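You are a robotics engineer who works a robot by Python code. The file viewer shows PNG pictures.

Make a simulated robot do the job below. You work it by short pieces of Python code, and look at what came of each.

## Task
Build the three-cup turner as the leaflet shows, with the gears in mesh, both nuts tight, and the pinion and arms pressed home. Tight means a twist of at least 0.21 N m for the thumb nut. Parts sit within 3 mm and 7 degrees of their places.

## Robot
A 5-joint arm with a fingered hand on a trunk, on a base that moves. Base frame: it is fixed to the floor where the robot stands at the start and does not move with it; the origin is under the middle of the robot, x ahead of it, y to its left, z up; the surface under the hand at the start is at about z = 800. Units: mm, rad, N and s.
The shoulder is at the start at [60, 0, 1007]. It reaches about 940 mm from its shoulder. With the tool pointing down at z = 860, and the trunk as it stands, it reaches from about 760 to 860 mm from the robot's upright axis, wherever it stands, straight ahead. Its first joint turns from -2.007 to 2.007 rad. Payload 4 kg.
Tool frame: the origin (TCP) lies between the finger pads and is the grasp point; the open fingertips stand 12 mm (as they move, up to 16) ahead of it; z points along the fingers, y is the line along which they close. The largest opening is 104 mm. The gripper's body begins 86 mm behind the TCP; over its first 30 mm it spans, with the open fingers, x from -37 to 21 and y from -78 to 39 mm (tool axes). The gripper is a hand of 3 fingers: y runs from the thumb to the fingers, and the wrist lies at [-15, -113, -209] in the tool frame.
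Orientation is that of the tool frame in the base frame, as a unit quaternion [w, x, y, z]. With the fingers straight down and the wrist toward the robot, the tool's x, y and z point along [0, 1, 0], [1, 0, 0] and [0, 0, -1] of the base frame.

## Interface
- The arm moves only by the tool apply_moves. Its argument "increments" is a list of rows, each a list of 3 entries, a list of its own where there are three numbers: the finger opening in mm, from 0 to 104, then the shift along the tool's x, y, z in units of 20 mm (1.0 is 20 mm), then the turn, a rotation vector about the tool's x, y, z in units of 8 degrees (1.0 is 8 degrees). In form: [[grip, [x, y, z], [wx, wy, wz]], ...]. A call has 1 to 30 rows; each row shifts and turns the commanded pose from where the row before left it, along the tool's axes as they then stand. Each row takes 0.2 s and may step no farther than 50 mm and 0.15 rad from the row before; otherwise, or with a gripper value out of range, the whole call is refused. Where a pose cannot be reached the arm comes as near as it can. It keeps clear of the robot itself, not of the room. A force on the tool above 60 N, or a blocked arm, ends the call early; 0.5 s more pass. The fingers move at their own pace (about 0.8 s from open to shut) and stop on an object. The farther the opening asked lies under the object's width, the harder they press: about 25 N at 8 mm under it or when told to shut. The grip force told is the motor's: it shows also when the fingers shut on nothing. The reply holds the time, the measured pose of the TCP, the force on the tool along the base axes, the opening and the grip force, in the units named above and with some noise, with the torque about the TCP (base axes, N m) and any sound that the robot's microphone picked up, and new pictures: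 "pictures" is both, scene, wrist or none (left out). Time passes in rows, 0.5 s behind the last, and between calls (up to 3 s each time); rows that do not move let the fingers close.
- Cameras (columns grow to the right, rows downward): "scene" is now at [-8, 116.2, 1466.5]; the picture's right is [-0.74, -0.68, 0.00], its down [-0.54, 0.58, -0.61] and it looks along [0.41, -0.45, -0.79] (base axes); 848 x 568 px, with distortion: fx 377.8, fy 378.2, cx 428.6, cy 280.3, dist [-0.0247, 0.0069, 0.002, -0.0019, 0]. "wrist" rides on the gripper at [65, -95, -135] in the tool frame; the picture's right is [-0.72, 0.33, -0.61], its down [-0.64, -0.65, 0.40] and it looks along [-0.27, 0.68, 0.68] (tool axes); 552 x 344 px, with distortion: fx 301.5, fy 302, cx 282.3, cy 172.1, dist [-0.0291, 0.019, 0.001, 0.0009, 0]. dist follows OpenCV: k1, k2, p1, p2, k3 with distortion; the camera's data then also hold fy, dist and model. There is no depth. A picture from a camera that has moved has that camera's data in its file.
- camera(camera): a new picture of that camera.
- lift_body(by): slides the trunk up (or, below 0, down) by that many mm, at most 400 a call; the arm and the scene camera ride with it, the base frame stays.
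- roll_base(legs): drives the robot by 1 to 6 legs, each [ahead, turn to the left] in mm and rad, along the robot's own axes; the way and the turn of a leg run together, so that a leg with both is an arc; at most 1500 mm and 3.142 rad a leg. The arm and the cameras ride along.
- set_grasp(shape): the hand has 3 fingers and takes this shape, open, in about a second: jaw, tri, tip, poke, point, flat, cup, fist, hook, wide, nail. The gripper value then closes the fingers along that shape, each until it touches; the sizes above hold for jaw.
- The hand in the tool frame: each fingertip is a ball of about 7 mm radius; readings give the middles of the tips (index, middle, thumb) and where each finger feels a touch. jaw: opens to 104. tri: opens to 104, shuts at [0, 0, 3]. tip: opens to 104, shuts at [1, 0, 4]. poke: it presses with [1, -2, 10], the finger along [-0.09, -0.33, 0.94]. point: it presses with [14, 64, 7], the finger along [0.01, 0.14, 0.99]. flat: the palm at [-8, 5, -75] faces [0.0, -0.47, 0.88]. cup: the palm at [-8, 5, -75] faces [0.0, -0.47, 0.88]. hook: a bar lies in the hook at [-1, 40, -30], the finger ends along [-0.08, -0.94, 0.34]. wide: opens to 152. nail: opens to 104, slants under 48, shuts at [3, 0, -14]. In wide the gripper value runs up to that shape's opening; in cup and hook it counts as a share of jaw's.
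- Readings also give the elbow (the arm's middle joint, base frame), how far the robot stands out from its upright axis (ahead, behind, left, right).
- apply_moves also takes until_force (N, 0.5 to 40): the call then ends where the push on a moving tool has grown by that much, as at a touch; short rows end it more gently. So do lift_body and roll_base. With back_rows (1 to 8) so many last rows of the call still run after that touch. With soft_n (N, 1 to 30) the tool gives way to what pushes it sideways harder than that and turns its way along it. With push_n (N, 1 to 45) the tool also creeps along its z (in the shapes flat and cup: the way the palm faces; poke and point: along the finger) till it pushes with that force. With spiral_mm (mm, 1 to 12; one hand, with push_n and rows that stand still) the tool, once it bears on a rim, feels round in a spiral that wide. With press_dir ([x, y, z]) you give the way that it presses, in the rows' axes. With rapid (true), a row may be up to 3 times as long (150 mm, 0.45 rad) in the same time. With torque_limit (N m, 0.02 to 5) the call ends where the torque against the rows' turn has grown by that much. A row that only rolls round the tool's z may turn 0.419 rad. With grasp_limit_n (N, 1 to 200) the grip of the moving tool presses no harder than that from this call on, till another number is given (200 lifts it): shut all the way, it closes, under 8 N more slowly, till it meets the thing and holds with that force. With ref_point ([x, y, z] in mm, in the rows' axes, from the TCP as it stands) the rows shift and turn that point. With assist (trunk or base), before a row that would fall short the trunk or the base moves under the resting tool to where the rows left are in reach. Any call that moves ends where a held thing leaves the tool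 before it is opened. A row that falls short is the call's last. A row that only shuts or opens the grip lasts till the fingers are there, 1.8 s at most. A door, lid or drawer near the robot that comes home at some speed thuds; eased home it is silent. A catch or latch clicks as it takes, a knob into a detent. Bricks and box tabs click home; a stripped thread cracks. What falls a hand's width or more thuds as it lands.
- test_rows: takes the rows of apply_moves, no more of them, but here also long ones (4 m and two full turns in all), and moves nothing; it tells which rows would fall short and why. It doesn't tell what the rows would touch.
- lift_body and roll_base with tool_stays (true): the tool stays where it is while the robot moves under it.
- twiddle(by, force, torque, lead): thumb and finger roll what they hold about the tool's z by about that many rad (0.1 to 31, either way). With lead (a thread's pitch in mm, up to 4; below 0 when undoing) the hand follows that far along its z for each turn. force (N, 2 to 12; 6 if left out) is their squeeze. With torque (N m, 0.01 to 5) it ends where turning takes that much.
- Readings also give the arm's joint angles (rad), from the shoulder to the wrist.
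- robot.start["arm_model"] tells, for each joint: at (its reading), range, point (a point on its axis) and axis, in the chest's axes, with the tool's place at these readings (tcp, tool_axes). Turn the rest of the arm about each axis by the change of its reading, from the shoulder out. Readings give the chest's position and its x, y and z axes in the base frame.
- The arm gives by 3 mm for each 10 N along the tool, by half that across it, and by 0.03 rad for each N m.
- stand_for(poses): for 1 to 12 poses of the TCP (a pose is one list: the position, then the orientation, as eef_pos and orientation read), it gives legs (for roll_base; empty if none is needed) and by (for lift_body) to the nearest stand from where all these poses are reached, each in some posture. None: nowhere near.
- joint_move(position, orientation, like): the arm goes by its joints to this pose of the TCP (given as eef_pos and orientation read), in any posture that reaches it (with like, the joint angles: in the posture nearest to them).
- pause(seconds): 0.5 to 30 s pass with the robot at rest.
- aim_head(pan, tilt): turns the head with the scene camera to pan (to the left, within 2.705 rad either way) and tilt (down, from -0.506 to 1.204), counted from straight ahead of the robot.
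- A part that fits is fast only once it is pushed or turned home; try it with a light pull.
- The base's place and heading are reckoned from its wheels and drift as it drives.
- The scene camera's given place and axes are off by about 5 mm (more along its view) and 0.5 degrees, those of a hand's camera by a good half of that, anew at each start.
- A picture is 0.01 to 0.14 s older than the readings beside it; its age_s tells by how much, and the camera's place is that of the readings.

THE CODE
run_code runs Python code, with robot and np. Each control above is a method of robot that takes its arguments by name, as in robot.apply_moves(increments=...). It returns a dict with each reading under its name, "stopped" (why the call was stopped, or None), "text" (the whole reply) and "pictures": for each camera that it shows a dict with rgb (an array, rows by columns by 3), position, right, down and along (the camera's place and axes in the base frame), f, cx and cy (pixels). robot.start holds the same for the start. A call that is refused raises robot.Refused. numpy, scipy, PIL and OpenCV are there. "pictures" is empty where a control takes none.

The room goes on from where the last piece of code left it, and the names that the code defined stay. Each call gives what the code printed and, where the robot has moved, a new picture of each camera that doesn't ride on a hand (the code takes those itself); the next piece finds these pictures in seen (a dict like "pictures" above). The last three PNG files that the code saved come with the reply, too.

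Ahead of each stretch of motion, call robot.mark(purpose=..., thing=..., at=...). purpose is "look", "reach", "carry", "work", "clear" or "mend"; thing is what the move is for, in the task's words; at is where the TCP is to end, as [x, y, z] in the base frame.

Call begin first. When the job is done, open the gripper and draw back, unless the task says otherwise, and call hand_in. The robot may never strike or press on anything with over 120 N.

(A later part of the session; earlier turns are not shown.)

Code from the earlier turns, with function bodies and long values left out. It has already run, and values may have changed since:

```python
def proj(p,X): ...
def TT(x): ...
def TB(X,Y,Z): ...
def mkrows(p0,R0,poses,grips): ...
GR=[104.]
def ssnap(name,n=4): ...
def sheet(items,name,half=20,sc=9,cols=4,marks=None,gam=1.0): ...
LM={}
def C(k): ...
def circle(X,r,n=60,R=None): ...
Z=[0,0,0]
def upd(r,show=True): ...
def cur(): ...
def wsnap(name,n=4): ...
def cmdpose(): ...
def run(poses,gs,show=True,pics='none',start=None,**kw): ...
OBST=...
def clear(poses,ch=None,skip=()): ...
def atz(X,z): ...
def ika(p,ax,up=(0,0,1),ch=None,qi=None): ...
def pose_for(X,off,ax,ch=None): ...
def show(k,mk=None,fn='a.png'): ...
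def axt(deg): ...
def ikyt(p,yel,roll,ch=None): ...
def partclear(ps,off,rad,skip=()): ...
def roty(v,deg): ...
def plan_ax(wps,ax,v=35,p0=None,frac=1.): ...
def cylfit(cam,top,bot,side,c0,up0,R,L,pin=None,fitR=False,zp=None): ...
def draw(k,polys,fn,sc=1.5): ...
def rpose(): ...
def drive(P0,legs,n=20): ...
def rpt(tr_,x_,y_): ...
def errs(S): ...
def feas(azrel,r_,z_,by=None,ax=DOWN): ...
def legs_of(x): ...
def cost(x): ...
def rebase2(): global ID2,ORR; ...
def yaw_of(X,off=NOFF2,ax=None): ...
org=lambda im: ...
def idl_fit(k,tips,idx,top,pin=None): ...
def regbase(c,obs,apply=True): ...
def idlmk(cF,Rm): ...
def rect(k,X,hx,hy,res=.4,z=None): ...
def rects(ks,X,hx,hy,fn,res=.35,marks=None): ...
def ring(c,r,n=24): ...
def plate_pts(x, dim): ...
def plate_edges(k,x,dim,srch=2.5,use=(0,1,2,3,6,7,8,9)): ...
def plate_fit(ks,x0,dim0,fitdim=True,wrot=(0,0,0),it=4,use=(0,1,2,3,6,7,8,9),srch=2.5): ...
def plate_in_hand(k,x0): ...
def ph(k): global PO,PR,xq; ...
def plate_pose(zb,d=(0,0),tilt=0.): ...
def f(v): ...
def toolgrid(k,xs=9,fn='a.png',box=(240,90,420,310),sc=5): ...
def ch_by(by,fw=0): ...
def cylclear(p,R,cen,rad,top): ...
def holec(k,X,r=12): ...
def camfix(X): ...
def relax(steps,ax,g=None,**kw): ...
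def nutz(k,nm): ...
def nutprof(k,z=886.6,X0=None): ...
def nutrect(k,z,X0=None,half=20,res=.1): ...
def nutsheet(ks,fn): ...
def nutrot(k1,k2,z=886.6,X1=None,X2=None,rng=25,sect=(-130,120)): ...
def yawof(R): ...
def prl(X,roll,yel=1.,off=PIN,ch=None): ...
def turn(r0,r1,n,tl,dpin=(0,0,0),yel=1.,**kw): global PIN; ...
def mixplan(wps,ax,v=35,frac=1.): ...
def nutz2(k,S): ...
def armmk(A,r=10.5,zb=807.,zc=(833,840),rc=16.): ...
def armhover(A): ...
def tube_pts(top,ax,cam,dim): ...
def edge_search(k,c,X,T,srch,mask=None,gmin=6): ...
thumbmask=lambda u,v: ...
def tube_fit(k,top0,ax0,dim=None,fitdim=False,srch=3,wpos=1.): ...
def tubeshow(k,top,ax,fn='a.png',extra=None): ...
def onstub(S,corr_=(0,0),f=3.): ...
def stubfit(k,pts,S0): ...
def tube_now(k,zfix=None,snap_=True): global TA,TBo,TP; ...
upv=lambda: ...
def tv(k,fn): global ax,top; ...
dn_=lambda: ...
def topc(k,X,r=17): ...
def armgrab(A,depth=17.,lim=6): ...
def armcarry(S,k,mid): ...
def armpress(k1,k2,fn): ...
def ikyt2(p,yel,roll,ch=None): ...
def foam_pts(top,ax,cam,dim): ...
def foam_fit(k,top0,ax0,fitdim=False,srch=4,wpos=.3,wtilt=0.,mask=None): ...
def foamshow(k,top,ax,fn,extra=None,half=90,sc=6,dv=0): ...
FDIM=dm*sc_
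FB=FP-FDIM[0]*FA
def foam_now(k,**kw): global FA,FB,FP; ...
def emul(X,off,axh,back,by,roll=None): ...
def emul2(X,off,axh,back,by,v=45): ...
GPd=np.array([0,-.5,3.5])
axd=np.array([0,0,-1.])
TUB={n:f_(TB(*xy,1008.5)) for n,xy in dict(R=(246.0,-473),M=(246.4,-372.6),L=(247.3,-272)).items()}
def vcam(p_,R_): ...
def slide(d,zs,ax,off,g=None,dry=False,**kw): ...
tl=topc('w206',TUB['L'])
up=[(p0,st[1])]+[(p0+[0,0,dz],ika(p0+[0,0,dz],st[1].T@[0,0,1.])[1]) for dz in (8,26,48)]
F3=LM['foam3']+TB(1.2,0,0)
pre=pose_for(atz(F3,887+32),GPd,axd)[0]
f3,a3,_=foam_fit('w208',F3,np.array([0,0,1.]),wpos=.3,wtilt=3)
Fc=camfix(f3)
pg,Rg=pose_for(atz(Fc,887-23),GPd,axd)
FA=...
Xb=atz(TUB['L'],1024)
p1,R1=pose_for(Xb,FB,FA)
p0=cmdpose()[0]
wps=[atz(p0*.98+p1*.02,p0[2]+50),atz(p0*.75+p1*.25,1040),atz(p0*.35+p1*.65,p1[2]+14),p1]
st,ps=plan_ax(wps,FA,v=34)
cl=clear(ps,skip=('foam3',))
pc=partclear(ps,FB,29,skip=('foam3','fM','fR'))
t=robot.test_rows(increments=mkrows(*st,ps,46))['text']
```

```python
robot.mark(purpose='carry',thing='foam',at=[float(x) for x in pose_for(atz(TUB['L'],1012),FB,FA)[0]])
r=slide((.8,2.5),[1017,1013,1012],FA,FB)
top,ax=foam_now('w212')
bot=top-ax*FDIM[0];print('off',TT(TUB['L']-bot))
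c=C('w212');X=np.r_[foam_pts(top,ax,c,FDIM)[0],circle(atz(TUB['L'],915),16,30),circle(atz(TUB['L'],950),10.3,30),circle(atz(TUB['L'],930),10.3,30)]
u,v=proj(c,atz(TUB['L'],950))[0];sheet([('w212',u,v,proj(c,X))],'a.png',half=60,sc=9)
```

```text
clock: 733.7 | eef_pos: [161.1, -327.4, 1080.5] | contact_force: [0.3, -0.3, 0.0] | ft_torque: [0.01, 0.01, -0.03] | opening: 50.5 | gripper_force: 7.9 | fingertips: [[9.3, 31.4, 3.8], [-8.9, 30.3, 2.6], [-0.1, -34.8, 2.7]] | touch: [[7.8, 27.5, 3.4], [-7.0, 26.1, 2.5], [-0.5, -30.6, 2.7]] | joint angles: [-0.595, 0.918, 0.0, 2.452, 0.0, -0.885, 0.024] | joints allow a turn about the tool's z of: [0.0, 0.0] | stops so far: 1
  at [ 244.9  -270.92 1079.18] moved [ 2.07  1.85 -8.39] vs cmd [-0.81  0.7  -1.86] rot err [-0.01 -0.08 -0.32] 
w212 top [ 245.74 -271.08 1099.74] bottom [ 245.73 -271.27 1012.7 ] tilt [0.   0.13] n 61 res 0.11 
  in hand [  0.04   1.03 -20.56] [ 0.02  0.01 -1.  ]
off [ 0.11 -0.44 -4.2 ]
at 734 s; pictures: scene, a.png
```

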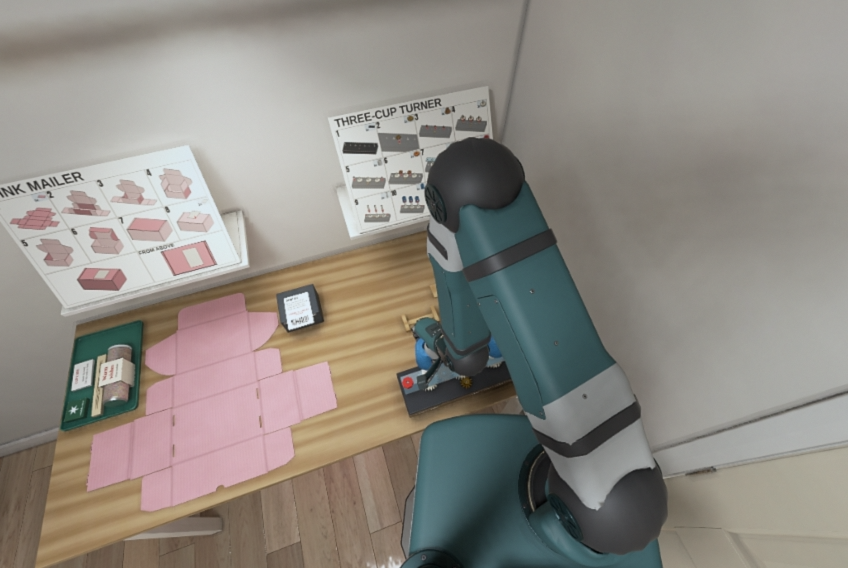

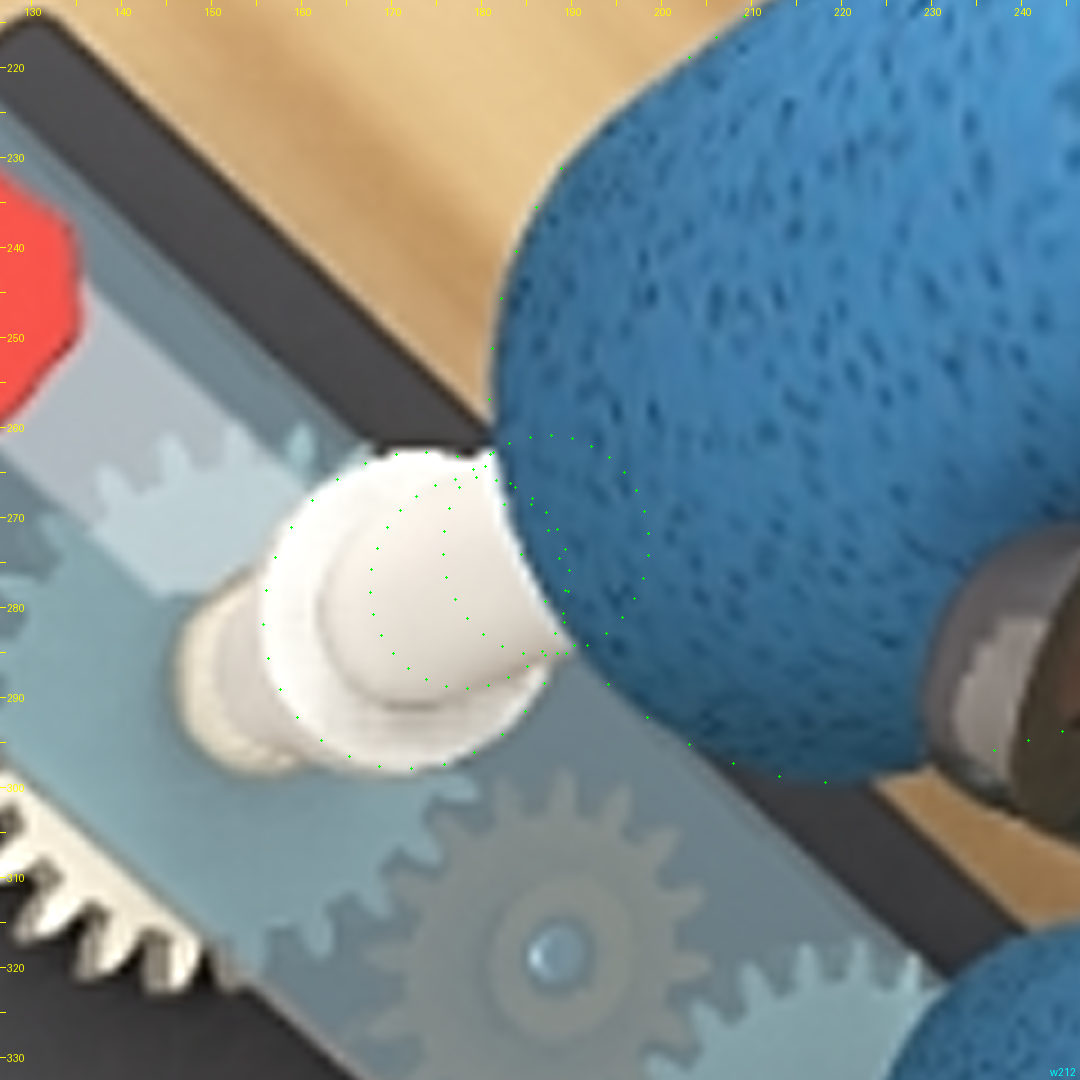

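```python
zs=[1010,1007,1004,1001,996,989,981,971,961,951,941,932,925,920,917,914,911,908]
slide((-.3,-.4),zs,FA,FB,dry=True)
robot.mark(purpose='work',thing='foam',at=[float(x) for x in pose_for(atz(TUB['L'],915),FB,FA)[0]])
r=slide((-.3,-.4),zs,FA,FB,until_force=3)
top,ax=foam_now('w213');show('w213',None,'b.png')
```

```text
{'tL': (16, 0, [246.0, -272.0, 976.0])} every row is in reach
fingertips at the last pose, as now bent (base frame): [[1
clock: 739.0 | eef_pos: [162.8, -329.5, 983.5] | contact_force: [0.1, 0.3, -0.1] | ft_torque: [0.01, -0.01, 0.02] | opening: 50.4 | gripper_force: 8.5 | fingertips: [[8.5, 32.3, 3.8], [-9.0, 30.8, 3.9], [-0.1, -34.8, 2.7]] | touch: [[7.9, 26.9, 4.1], [-6.5, 26.2, 3.8], [0.6, -28.5, 3.3]] | joint angles: [-0.592, 1.246, 0.0, 2.238, 0.0, -0.998, 0.03] | joints allow a turn about the tool's z of: [0.0, 0.0] | stops so far: 1 | stopped in row 18: the force on the tool changed by as much as was asked; the commanded pose now lies on the row's line, as far along as the tool got
  at [ 246.36 -271.71  982.95] moved [  1.47  -0.79 -96.23] vs cmd [0.85 0.13 6.67] rot err [ 0.01  0.02 -0.01] STOP
w213 top [ 247.7  -271.76 1003.95] bottom [ 247.53 -271.92  916.9 ] tilt [0.11 0.1 ] n 55 res 0.1 
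  in hand [  0.13   1.54 -20.99] [ 0.02  0.01 -1.  ]
at 739 s; pictures: scene, b.png
```

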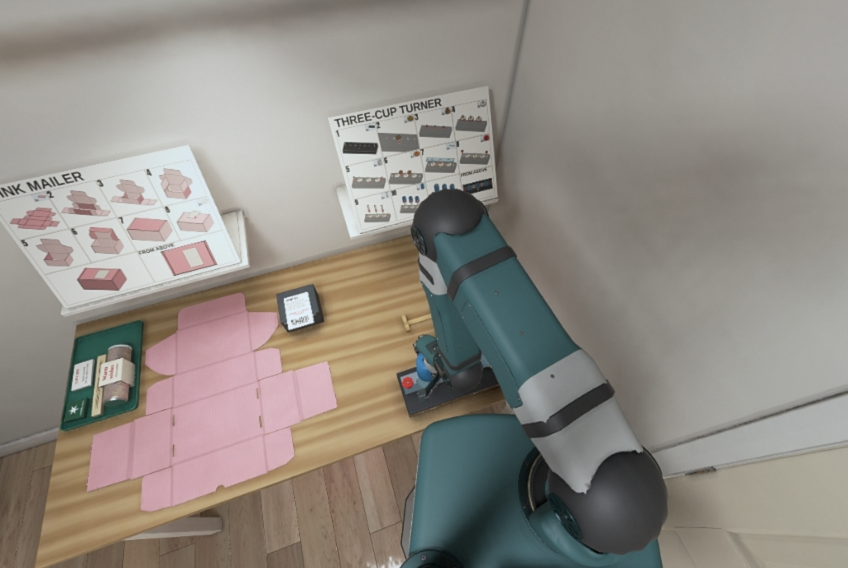

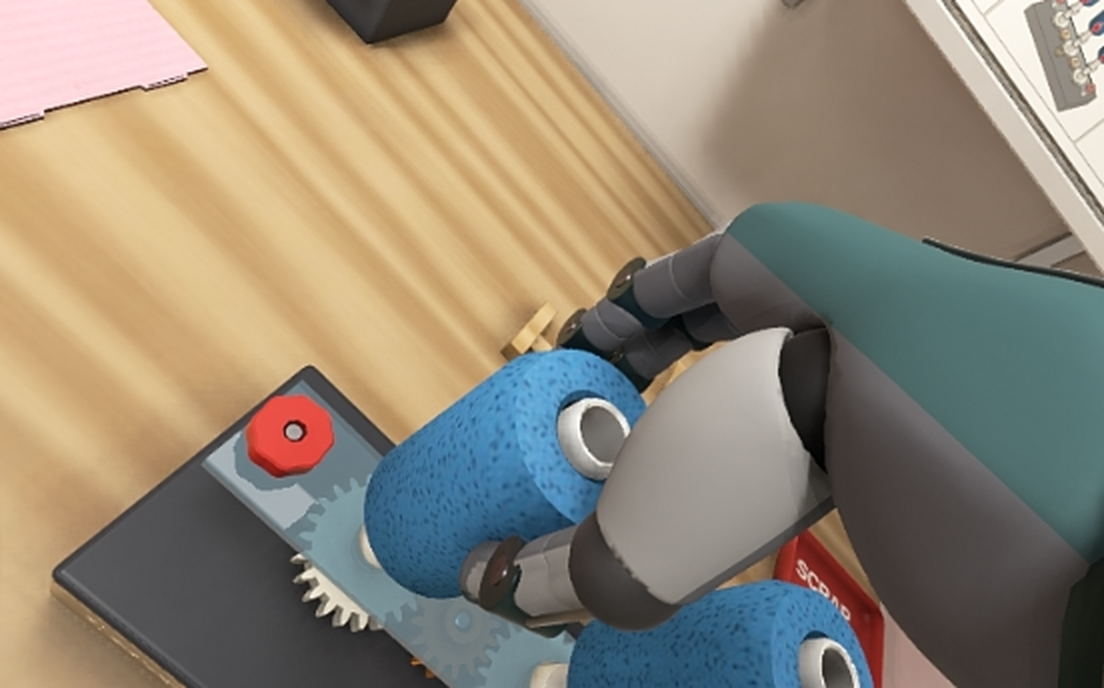

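```python
OBST['fL']=([TT(TUB['L'])[0]-29,TT(TUB['L'])[1]-29,915],[TT(TUB['L'])[0]+29,TT(TUB['L'])[1]+29,1003])
keyp={'Lt':atz(TUB['L'],1003),'Lb':atz(TUB['L'],915),'Mt':atz(TUB['M'],1003),'Rt':atz(TUB['R'],1003),'Rb':atz(TUB['R'],915),'nL':TB(246,-214,887),'nR':TB(244,-530,887),'pin':TB(200,-372,858)}
for X,dg in [((250,-480,1130),0),((230,-520,1130),0),((210,-560,1120),0),((220,-540,1150),10),((240,-500,1180),10),((200,-560,1110),15)]:
    q,R_,e=ika(TB(*X),axt(dg));c=vcam(TB(*X),R_)
    print(X,dg,round(e,1),q.round(2),{n:proj(c,x)[0].round().astype(int).tolist() for n,x in keyp.items()},clear([(TB(*X),R_)]))
```

```text
(250, -480, 1130) 0 0.0 [-0.04  0.72  2.47 -0.69 -0.  ] {'Lt': [-241, 210], 'Lb': [-158, 251], 'Mt': [35, 249], 'Rt': [177, 275], 'Rb': [146, 289], 'nL': [-328, 248], 'nR': [187, 300], 'pin': [3, 334]} {}
(230, -520, 1130) 0 0.0 [ 0.08  0.72  2.47 -0.69 -0.  ] {'Lt': [-602, 210], 'Lb': [-318, 258], 'Mt': [-45, 231], 'Rt': [131, 248], 'Rb': [108, 268], 'nL': [-684, 283], 'nR': [157, 276], 'pin': [-49, 328]} {}
(210, -560, 1120) 0 0.0 [ 0.19  0.75  2.45 -0.71 -0.  ] {'Lt': [-3193, 282], 'Lb': [-811, 310], 'Mt': [-187, 221], 'Rt': [72, 225], 'Rb': [59, 252], 'nL': [-2348, 476], 'nR': [121, 257], 'pin': [-130, 336]} {}
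(220, -540, 1150) 10 0.0 [ 0.14  0.73  2.56 -0.97 -0.  ] {'Lt': [-2528, 413], 'Lb': [-999, 425], 'Mt': [-165, 269], 'Rt': [74, 269], 'Rb': [48, 301], 'nL': [-3723, 857], 'nR': [106, 306], 'pin': [-189, 413]} {}
(240, -500, 1180) 10 11.7 [ 0.02  0.61  2.57 -0.84 -0.  ] {'Lt': [-471, 286], 'Lb': [-339, 329], 'Mt': [-41, 287], 'Rt': [118, 298], 'Rb': [89, 321], 'nL': [-762, 385], 'nR': [135, 328], 'pin': [-86, 395]} {}
(200, -560, 1110) 15 0.0 [ 0.21  0.95  2.53 -1.25 -0.  ] {'Lt': [-87454, 27], 'Lb': [-7399, 1263], 'Mt': [-382, 234], 'Rt': [41, 237], 'Rb': [8, 289], 'nL': [-113820, 15171], 'nR': [81, 296], 'pin': [-417, 492]} {}
at 739 s; pictures: none, as the robot has not moved
```

```python
st=cmdpose()[:2];p0=st[0]
up=[(p0,st[1])]+[(p0+[0,0,dz],ika(p0+[0,0,dz],st[1].T@[0,0,1.])[1]) for dz in (8,28,55,70)]
pe=TB(250,-465,1125)
robot.mark(purpose='clear',thing='foam',at=[float(x) for x in pe])
run(up,80,start=st)
wsnap('w214');show('w214',None,'a.png')
p0=cmdpose()[0];st,ps=plan_ax([atz(p0*.65+pe*.35,1100),pe],axd,v=40)
cl=clear(ps);t=robot.test_rows(increments=mkrows(*st,ps,80))['text'];print(cl,t)
if t.startswith('every') and all(v[0]>20 for v in cl.values()):
    run(ps,80,start=st)
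    wsnap('w215');show('w215',None,'b.png');ssnap('s35',8)
    u,v=proj(C('s35'),atz(TUB['M'],900))[0];sheet([('s35',u,v)],'c.png',half=75,sc=8)
```

```text
clock: 741.0 | eef_pos: [161.0, -328.5, 1053.2] | contact_force: [0.5, -0.8, -0.8] | ft_torque: [0.02, 0.0, 0.02] | opening: 82.4 | gripper_force: 0.1 | fingertips: [[8.9, 47.4, 3.5], [-9.4, 46.7, 3.3], [0.3, -47.8, 3.2]] | joint angles: [-0.593, 1.014, 0.0, 2.398, 0.0, -0.929, 0.031] | joints allow a turn about the tool's z of: [0.0, 0.0] | stops so far: 1
  at [ 245.61 -271.54 1052.59] moved [-0.75  0.17 69.64] vs cmd [ 0.19  0.53 -1.3 ] rot err [-0.03  0.11 -0.11] 
{} every row is in reach
fingertips at the last pose, as now bent (base frame): [[157.0, -536.0, 1121.0], [146.0, -551.0, 1121.0], [75.0, -487.0, 1122.0]]
clock: 743.1 | eef_pos: [115.3, -514.1, 1125.6] | contact_force: [-0.3, 0.9, -0.1] | ft_torque: [0.03, 0.0, 0.01] | opening: 82.4 | gripper_force: 0.0 | fingertips: [[8.9, 47.4, 3.5], [-9.4, 46.7, 3.3], [0.3, -47.8, 3.2]] | joint angles: [-0.079, 0.74, 0.0, 2.475, 0.0, -0.721, 0.009] | joints allow a turn about the tool's z of: [0.0, 0.0] | stops so far: 1
  at [ 250.69 -463.61 1124.94] moved [   5.08 -192.07   72.35] vs cmd [ 0.69  1.39 -0.06] rot err [-0.13  0.27  0.06]
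at 743 s; pictures: scene, a.png, b.png, c.png
```

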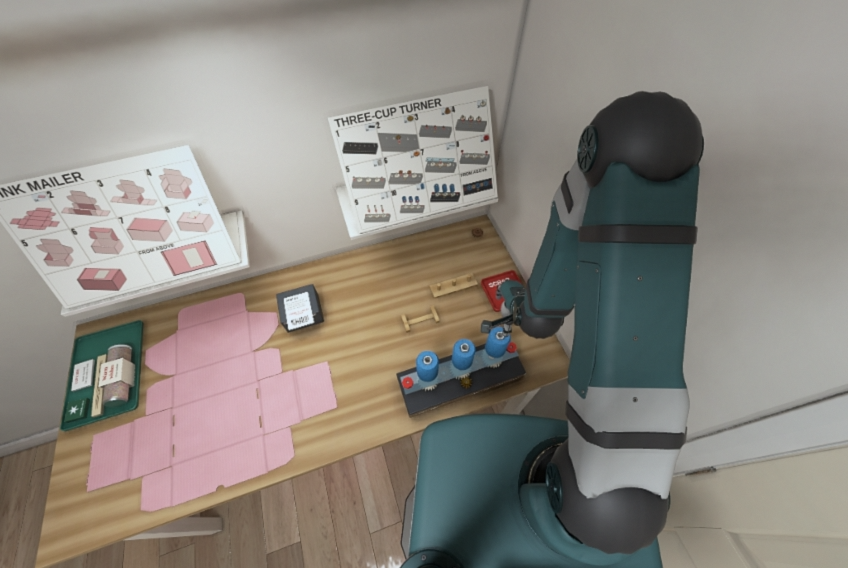

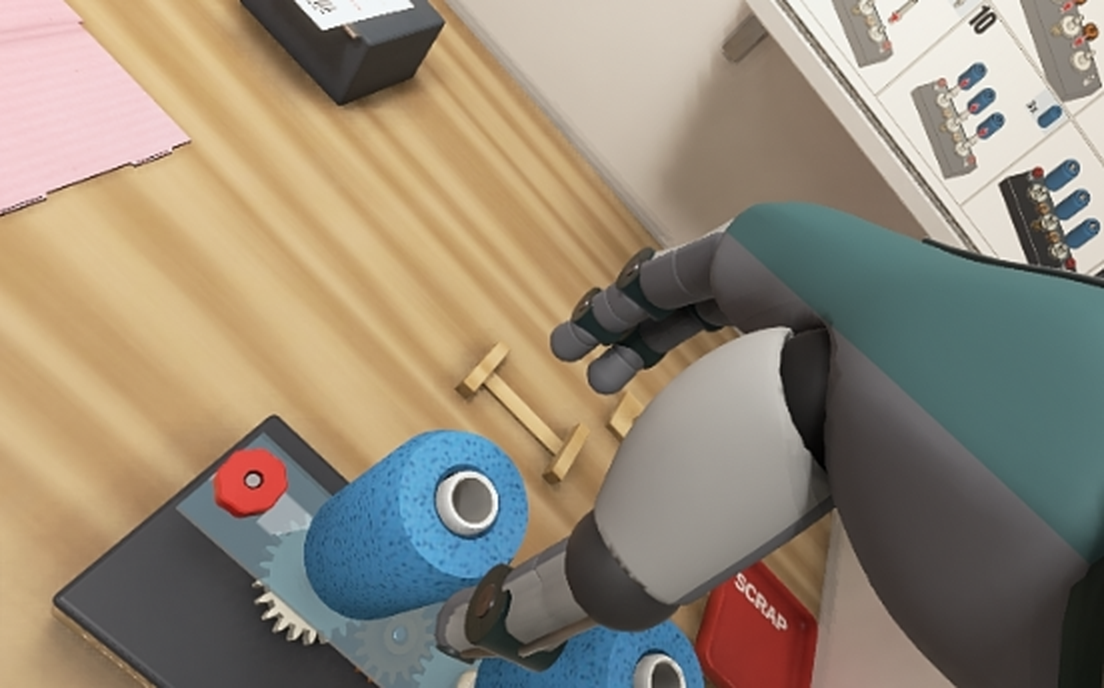

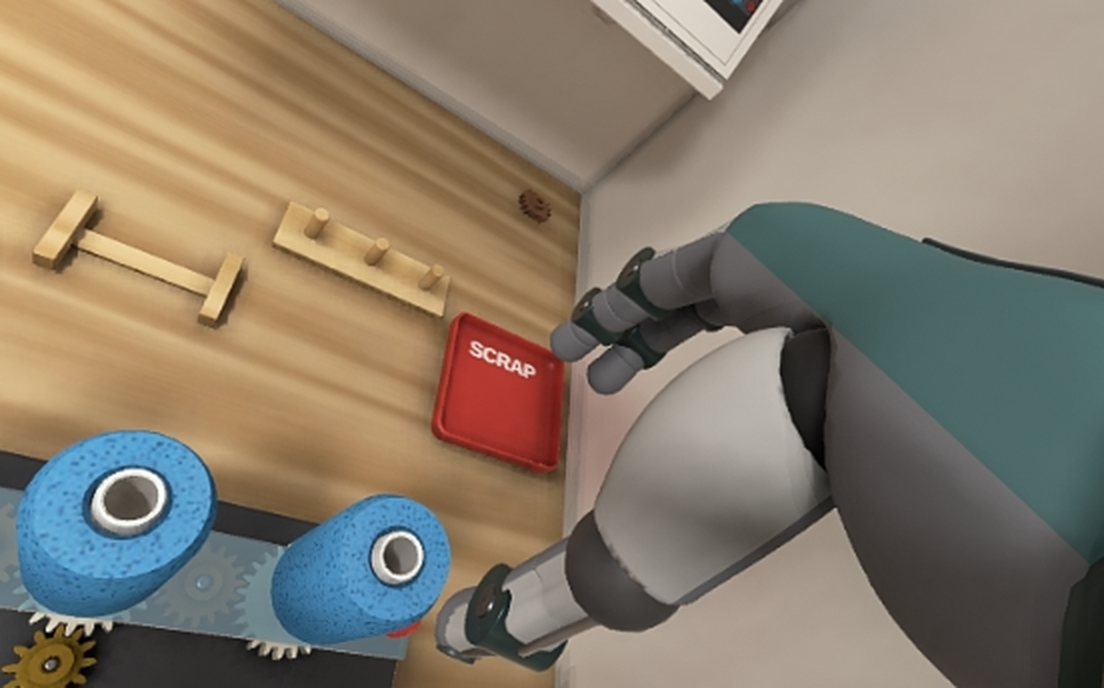

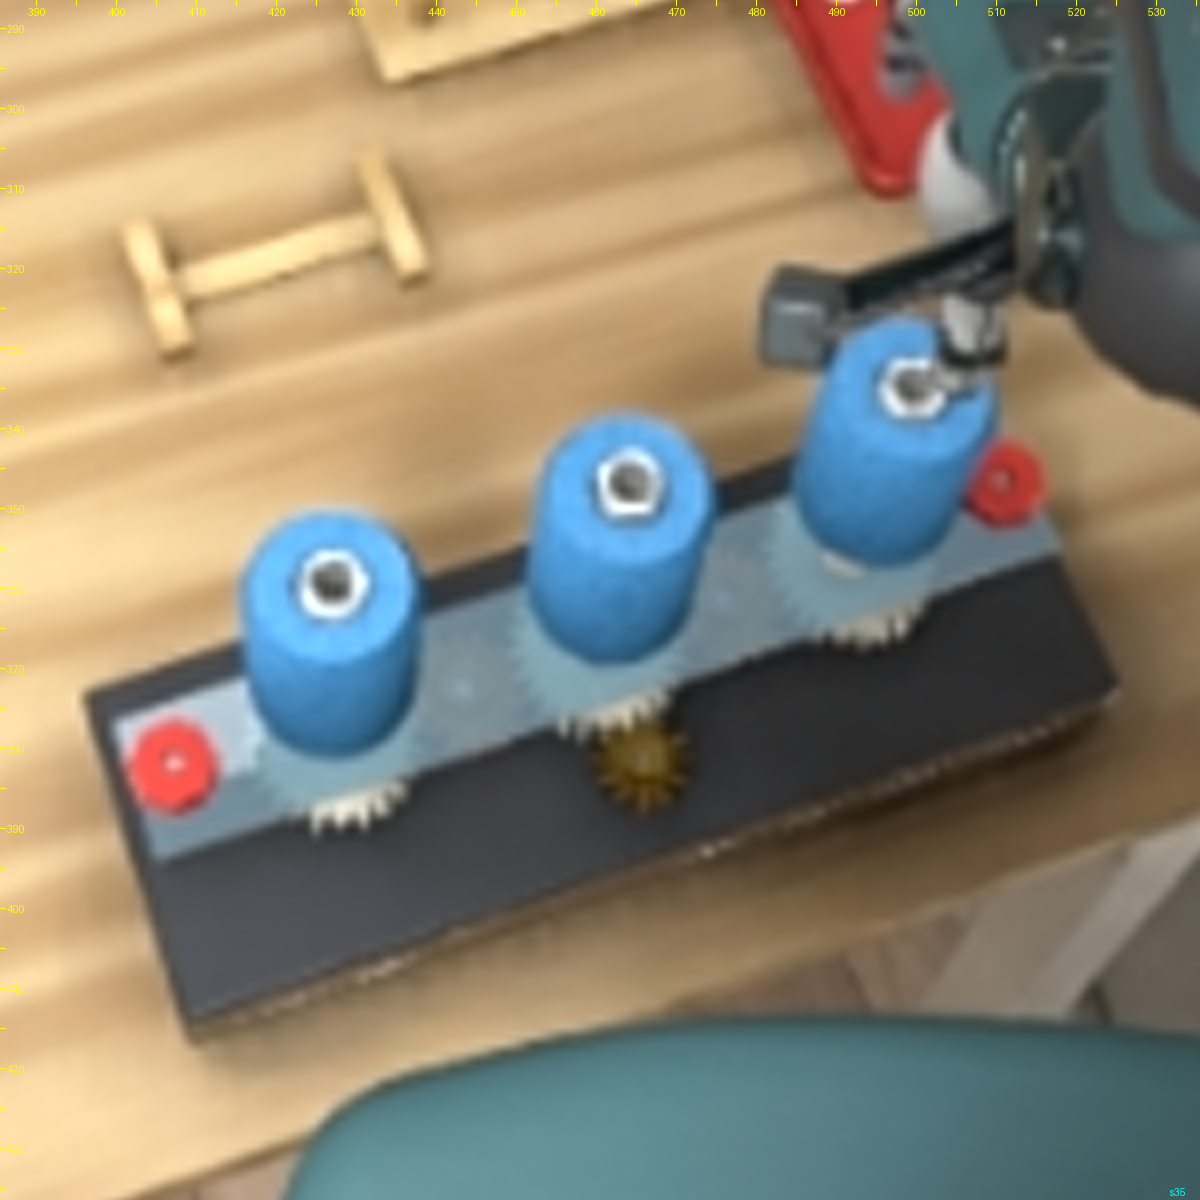

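```python
for k,n in (('w214','L'),('w207','M'),('w201','R'),('w215','M'),('w215','R')):
    print(n,end=' ');t_,a_,_=foam_fit(k,atz(TUB[n],1002),np.array([0,0,1.]),wpos=.05,wtilt=0.)
c=C('w215')
sheet([('s27',448,124),('s27',492,116),('s27',406,136),('w214',528,108)],'a.png',half=28,sc=10,cols=2)
sheet([('w215',40,315),('w207',140,315)],'b.png',half=40,sc=8,cols=2)
```

```text
L w214 top [ 247.82 -272.46 1002.85] bottom [ 247.77 -272.39  915.81] tilt [ 0.03 -0.05] n 85 res 0.1 
M w207 top [ 246.41 -373.43 1003.  ] bottom [ 246.29 -373.29  915.95] tilt [ 0.08 -0.09] n 76 res 0.1 
R w201 top [ 246.58 -473.07 1002.45] bottom [ 246.34 -472.86  915.4 ] tilt [ 0.16 -0.13] n 43 res 0.11 
M w215 top [ 245.11 -372.08 1003.14] bottom [ 245.12 -372.13  916.1 ] tilt [-0.01  0.03] n 91 res 0.16 
R w215 top [ 246.12 -473.79 1002.63] bottom [ 246.01 -473.9   915.58] tilt [0.07 0.07] n 91 res 0.13
at 743 s; pictures: a.png, b.png
```

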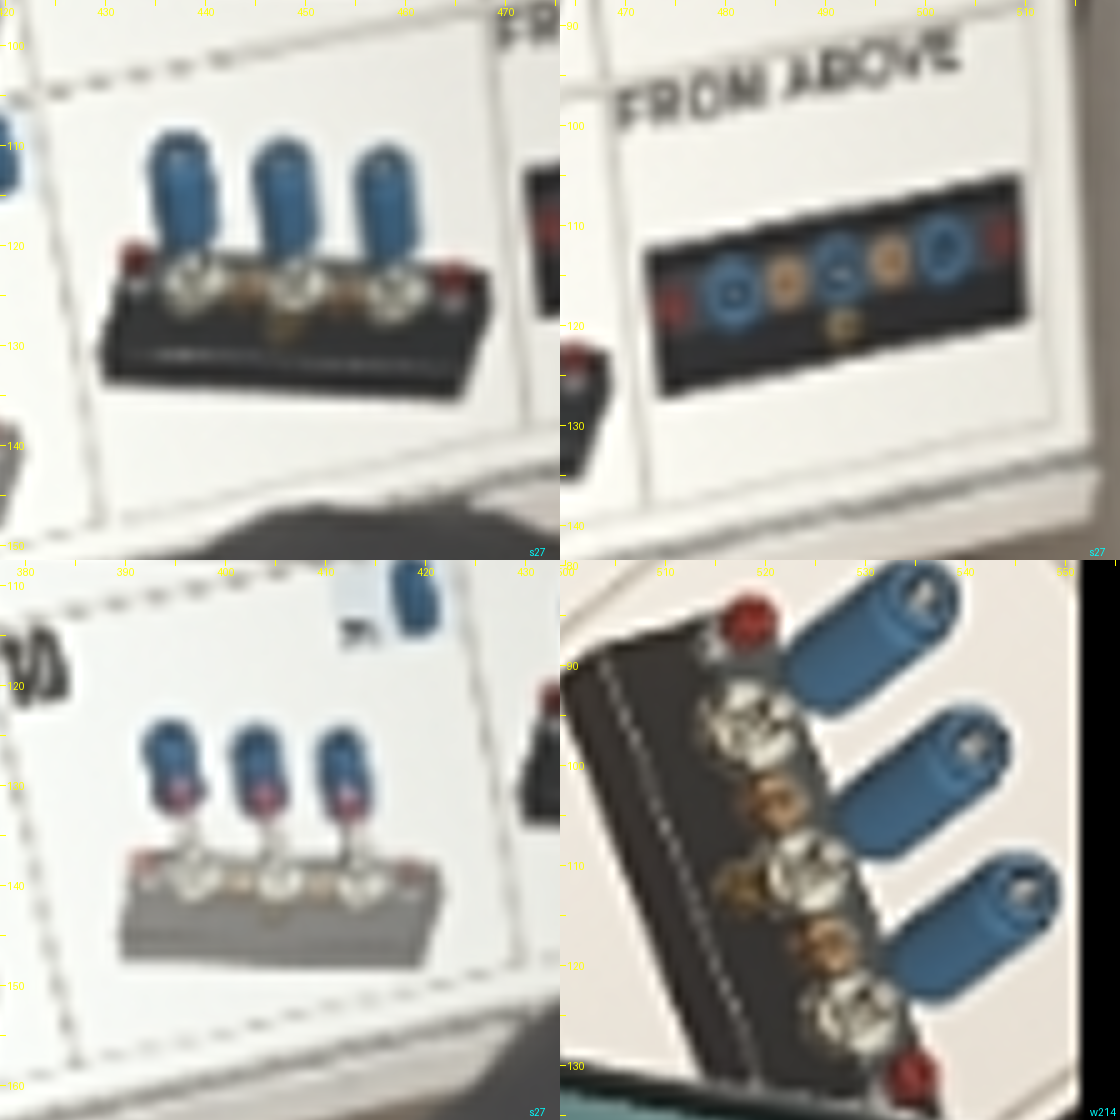

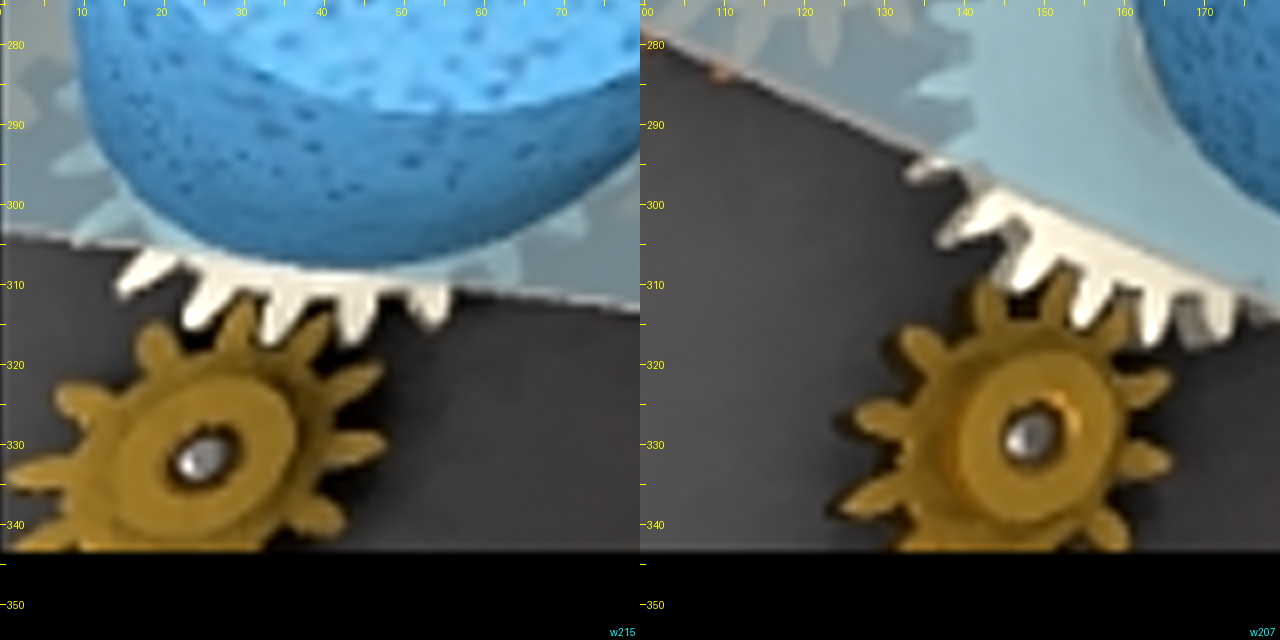

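Request:
hand_in()

```text
Handed in.
```

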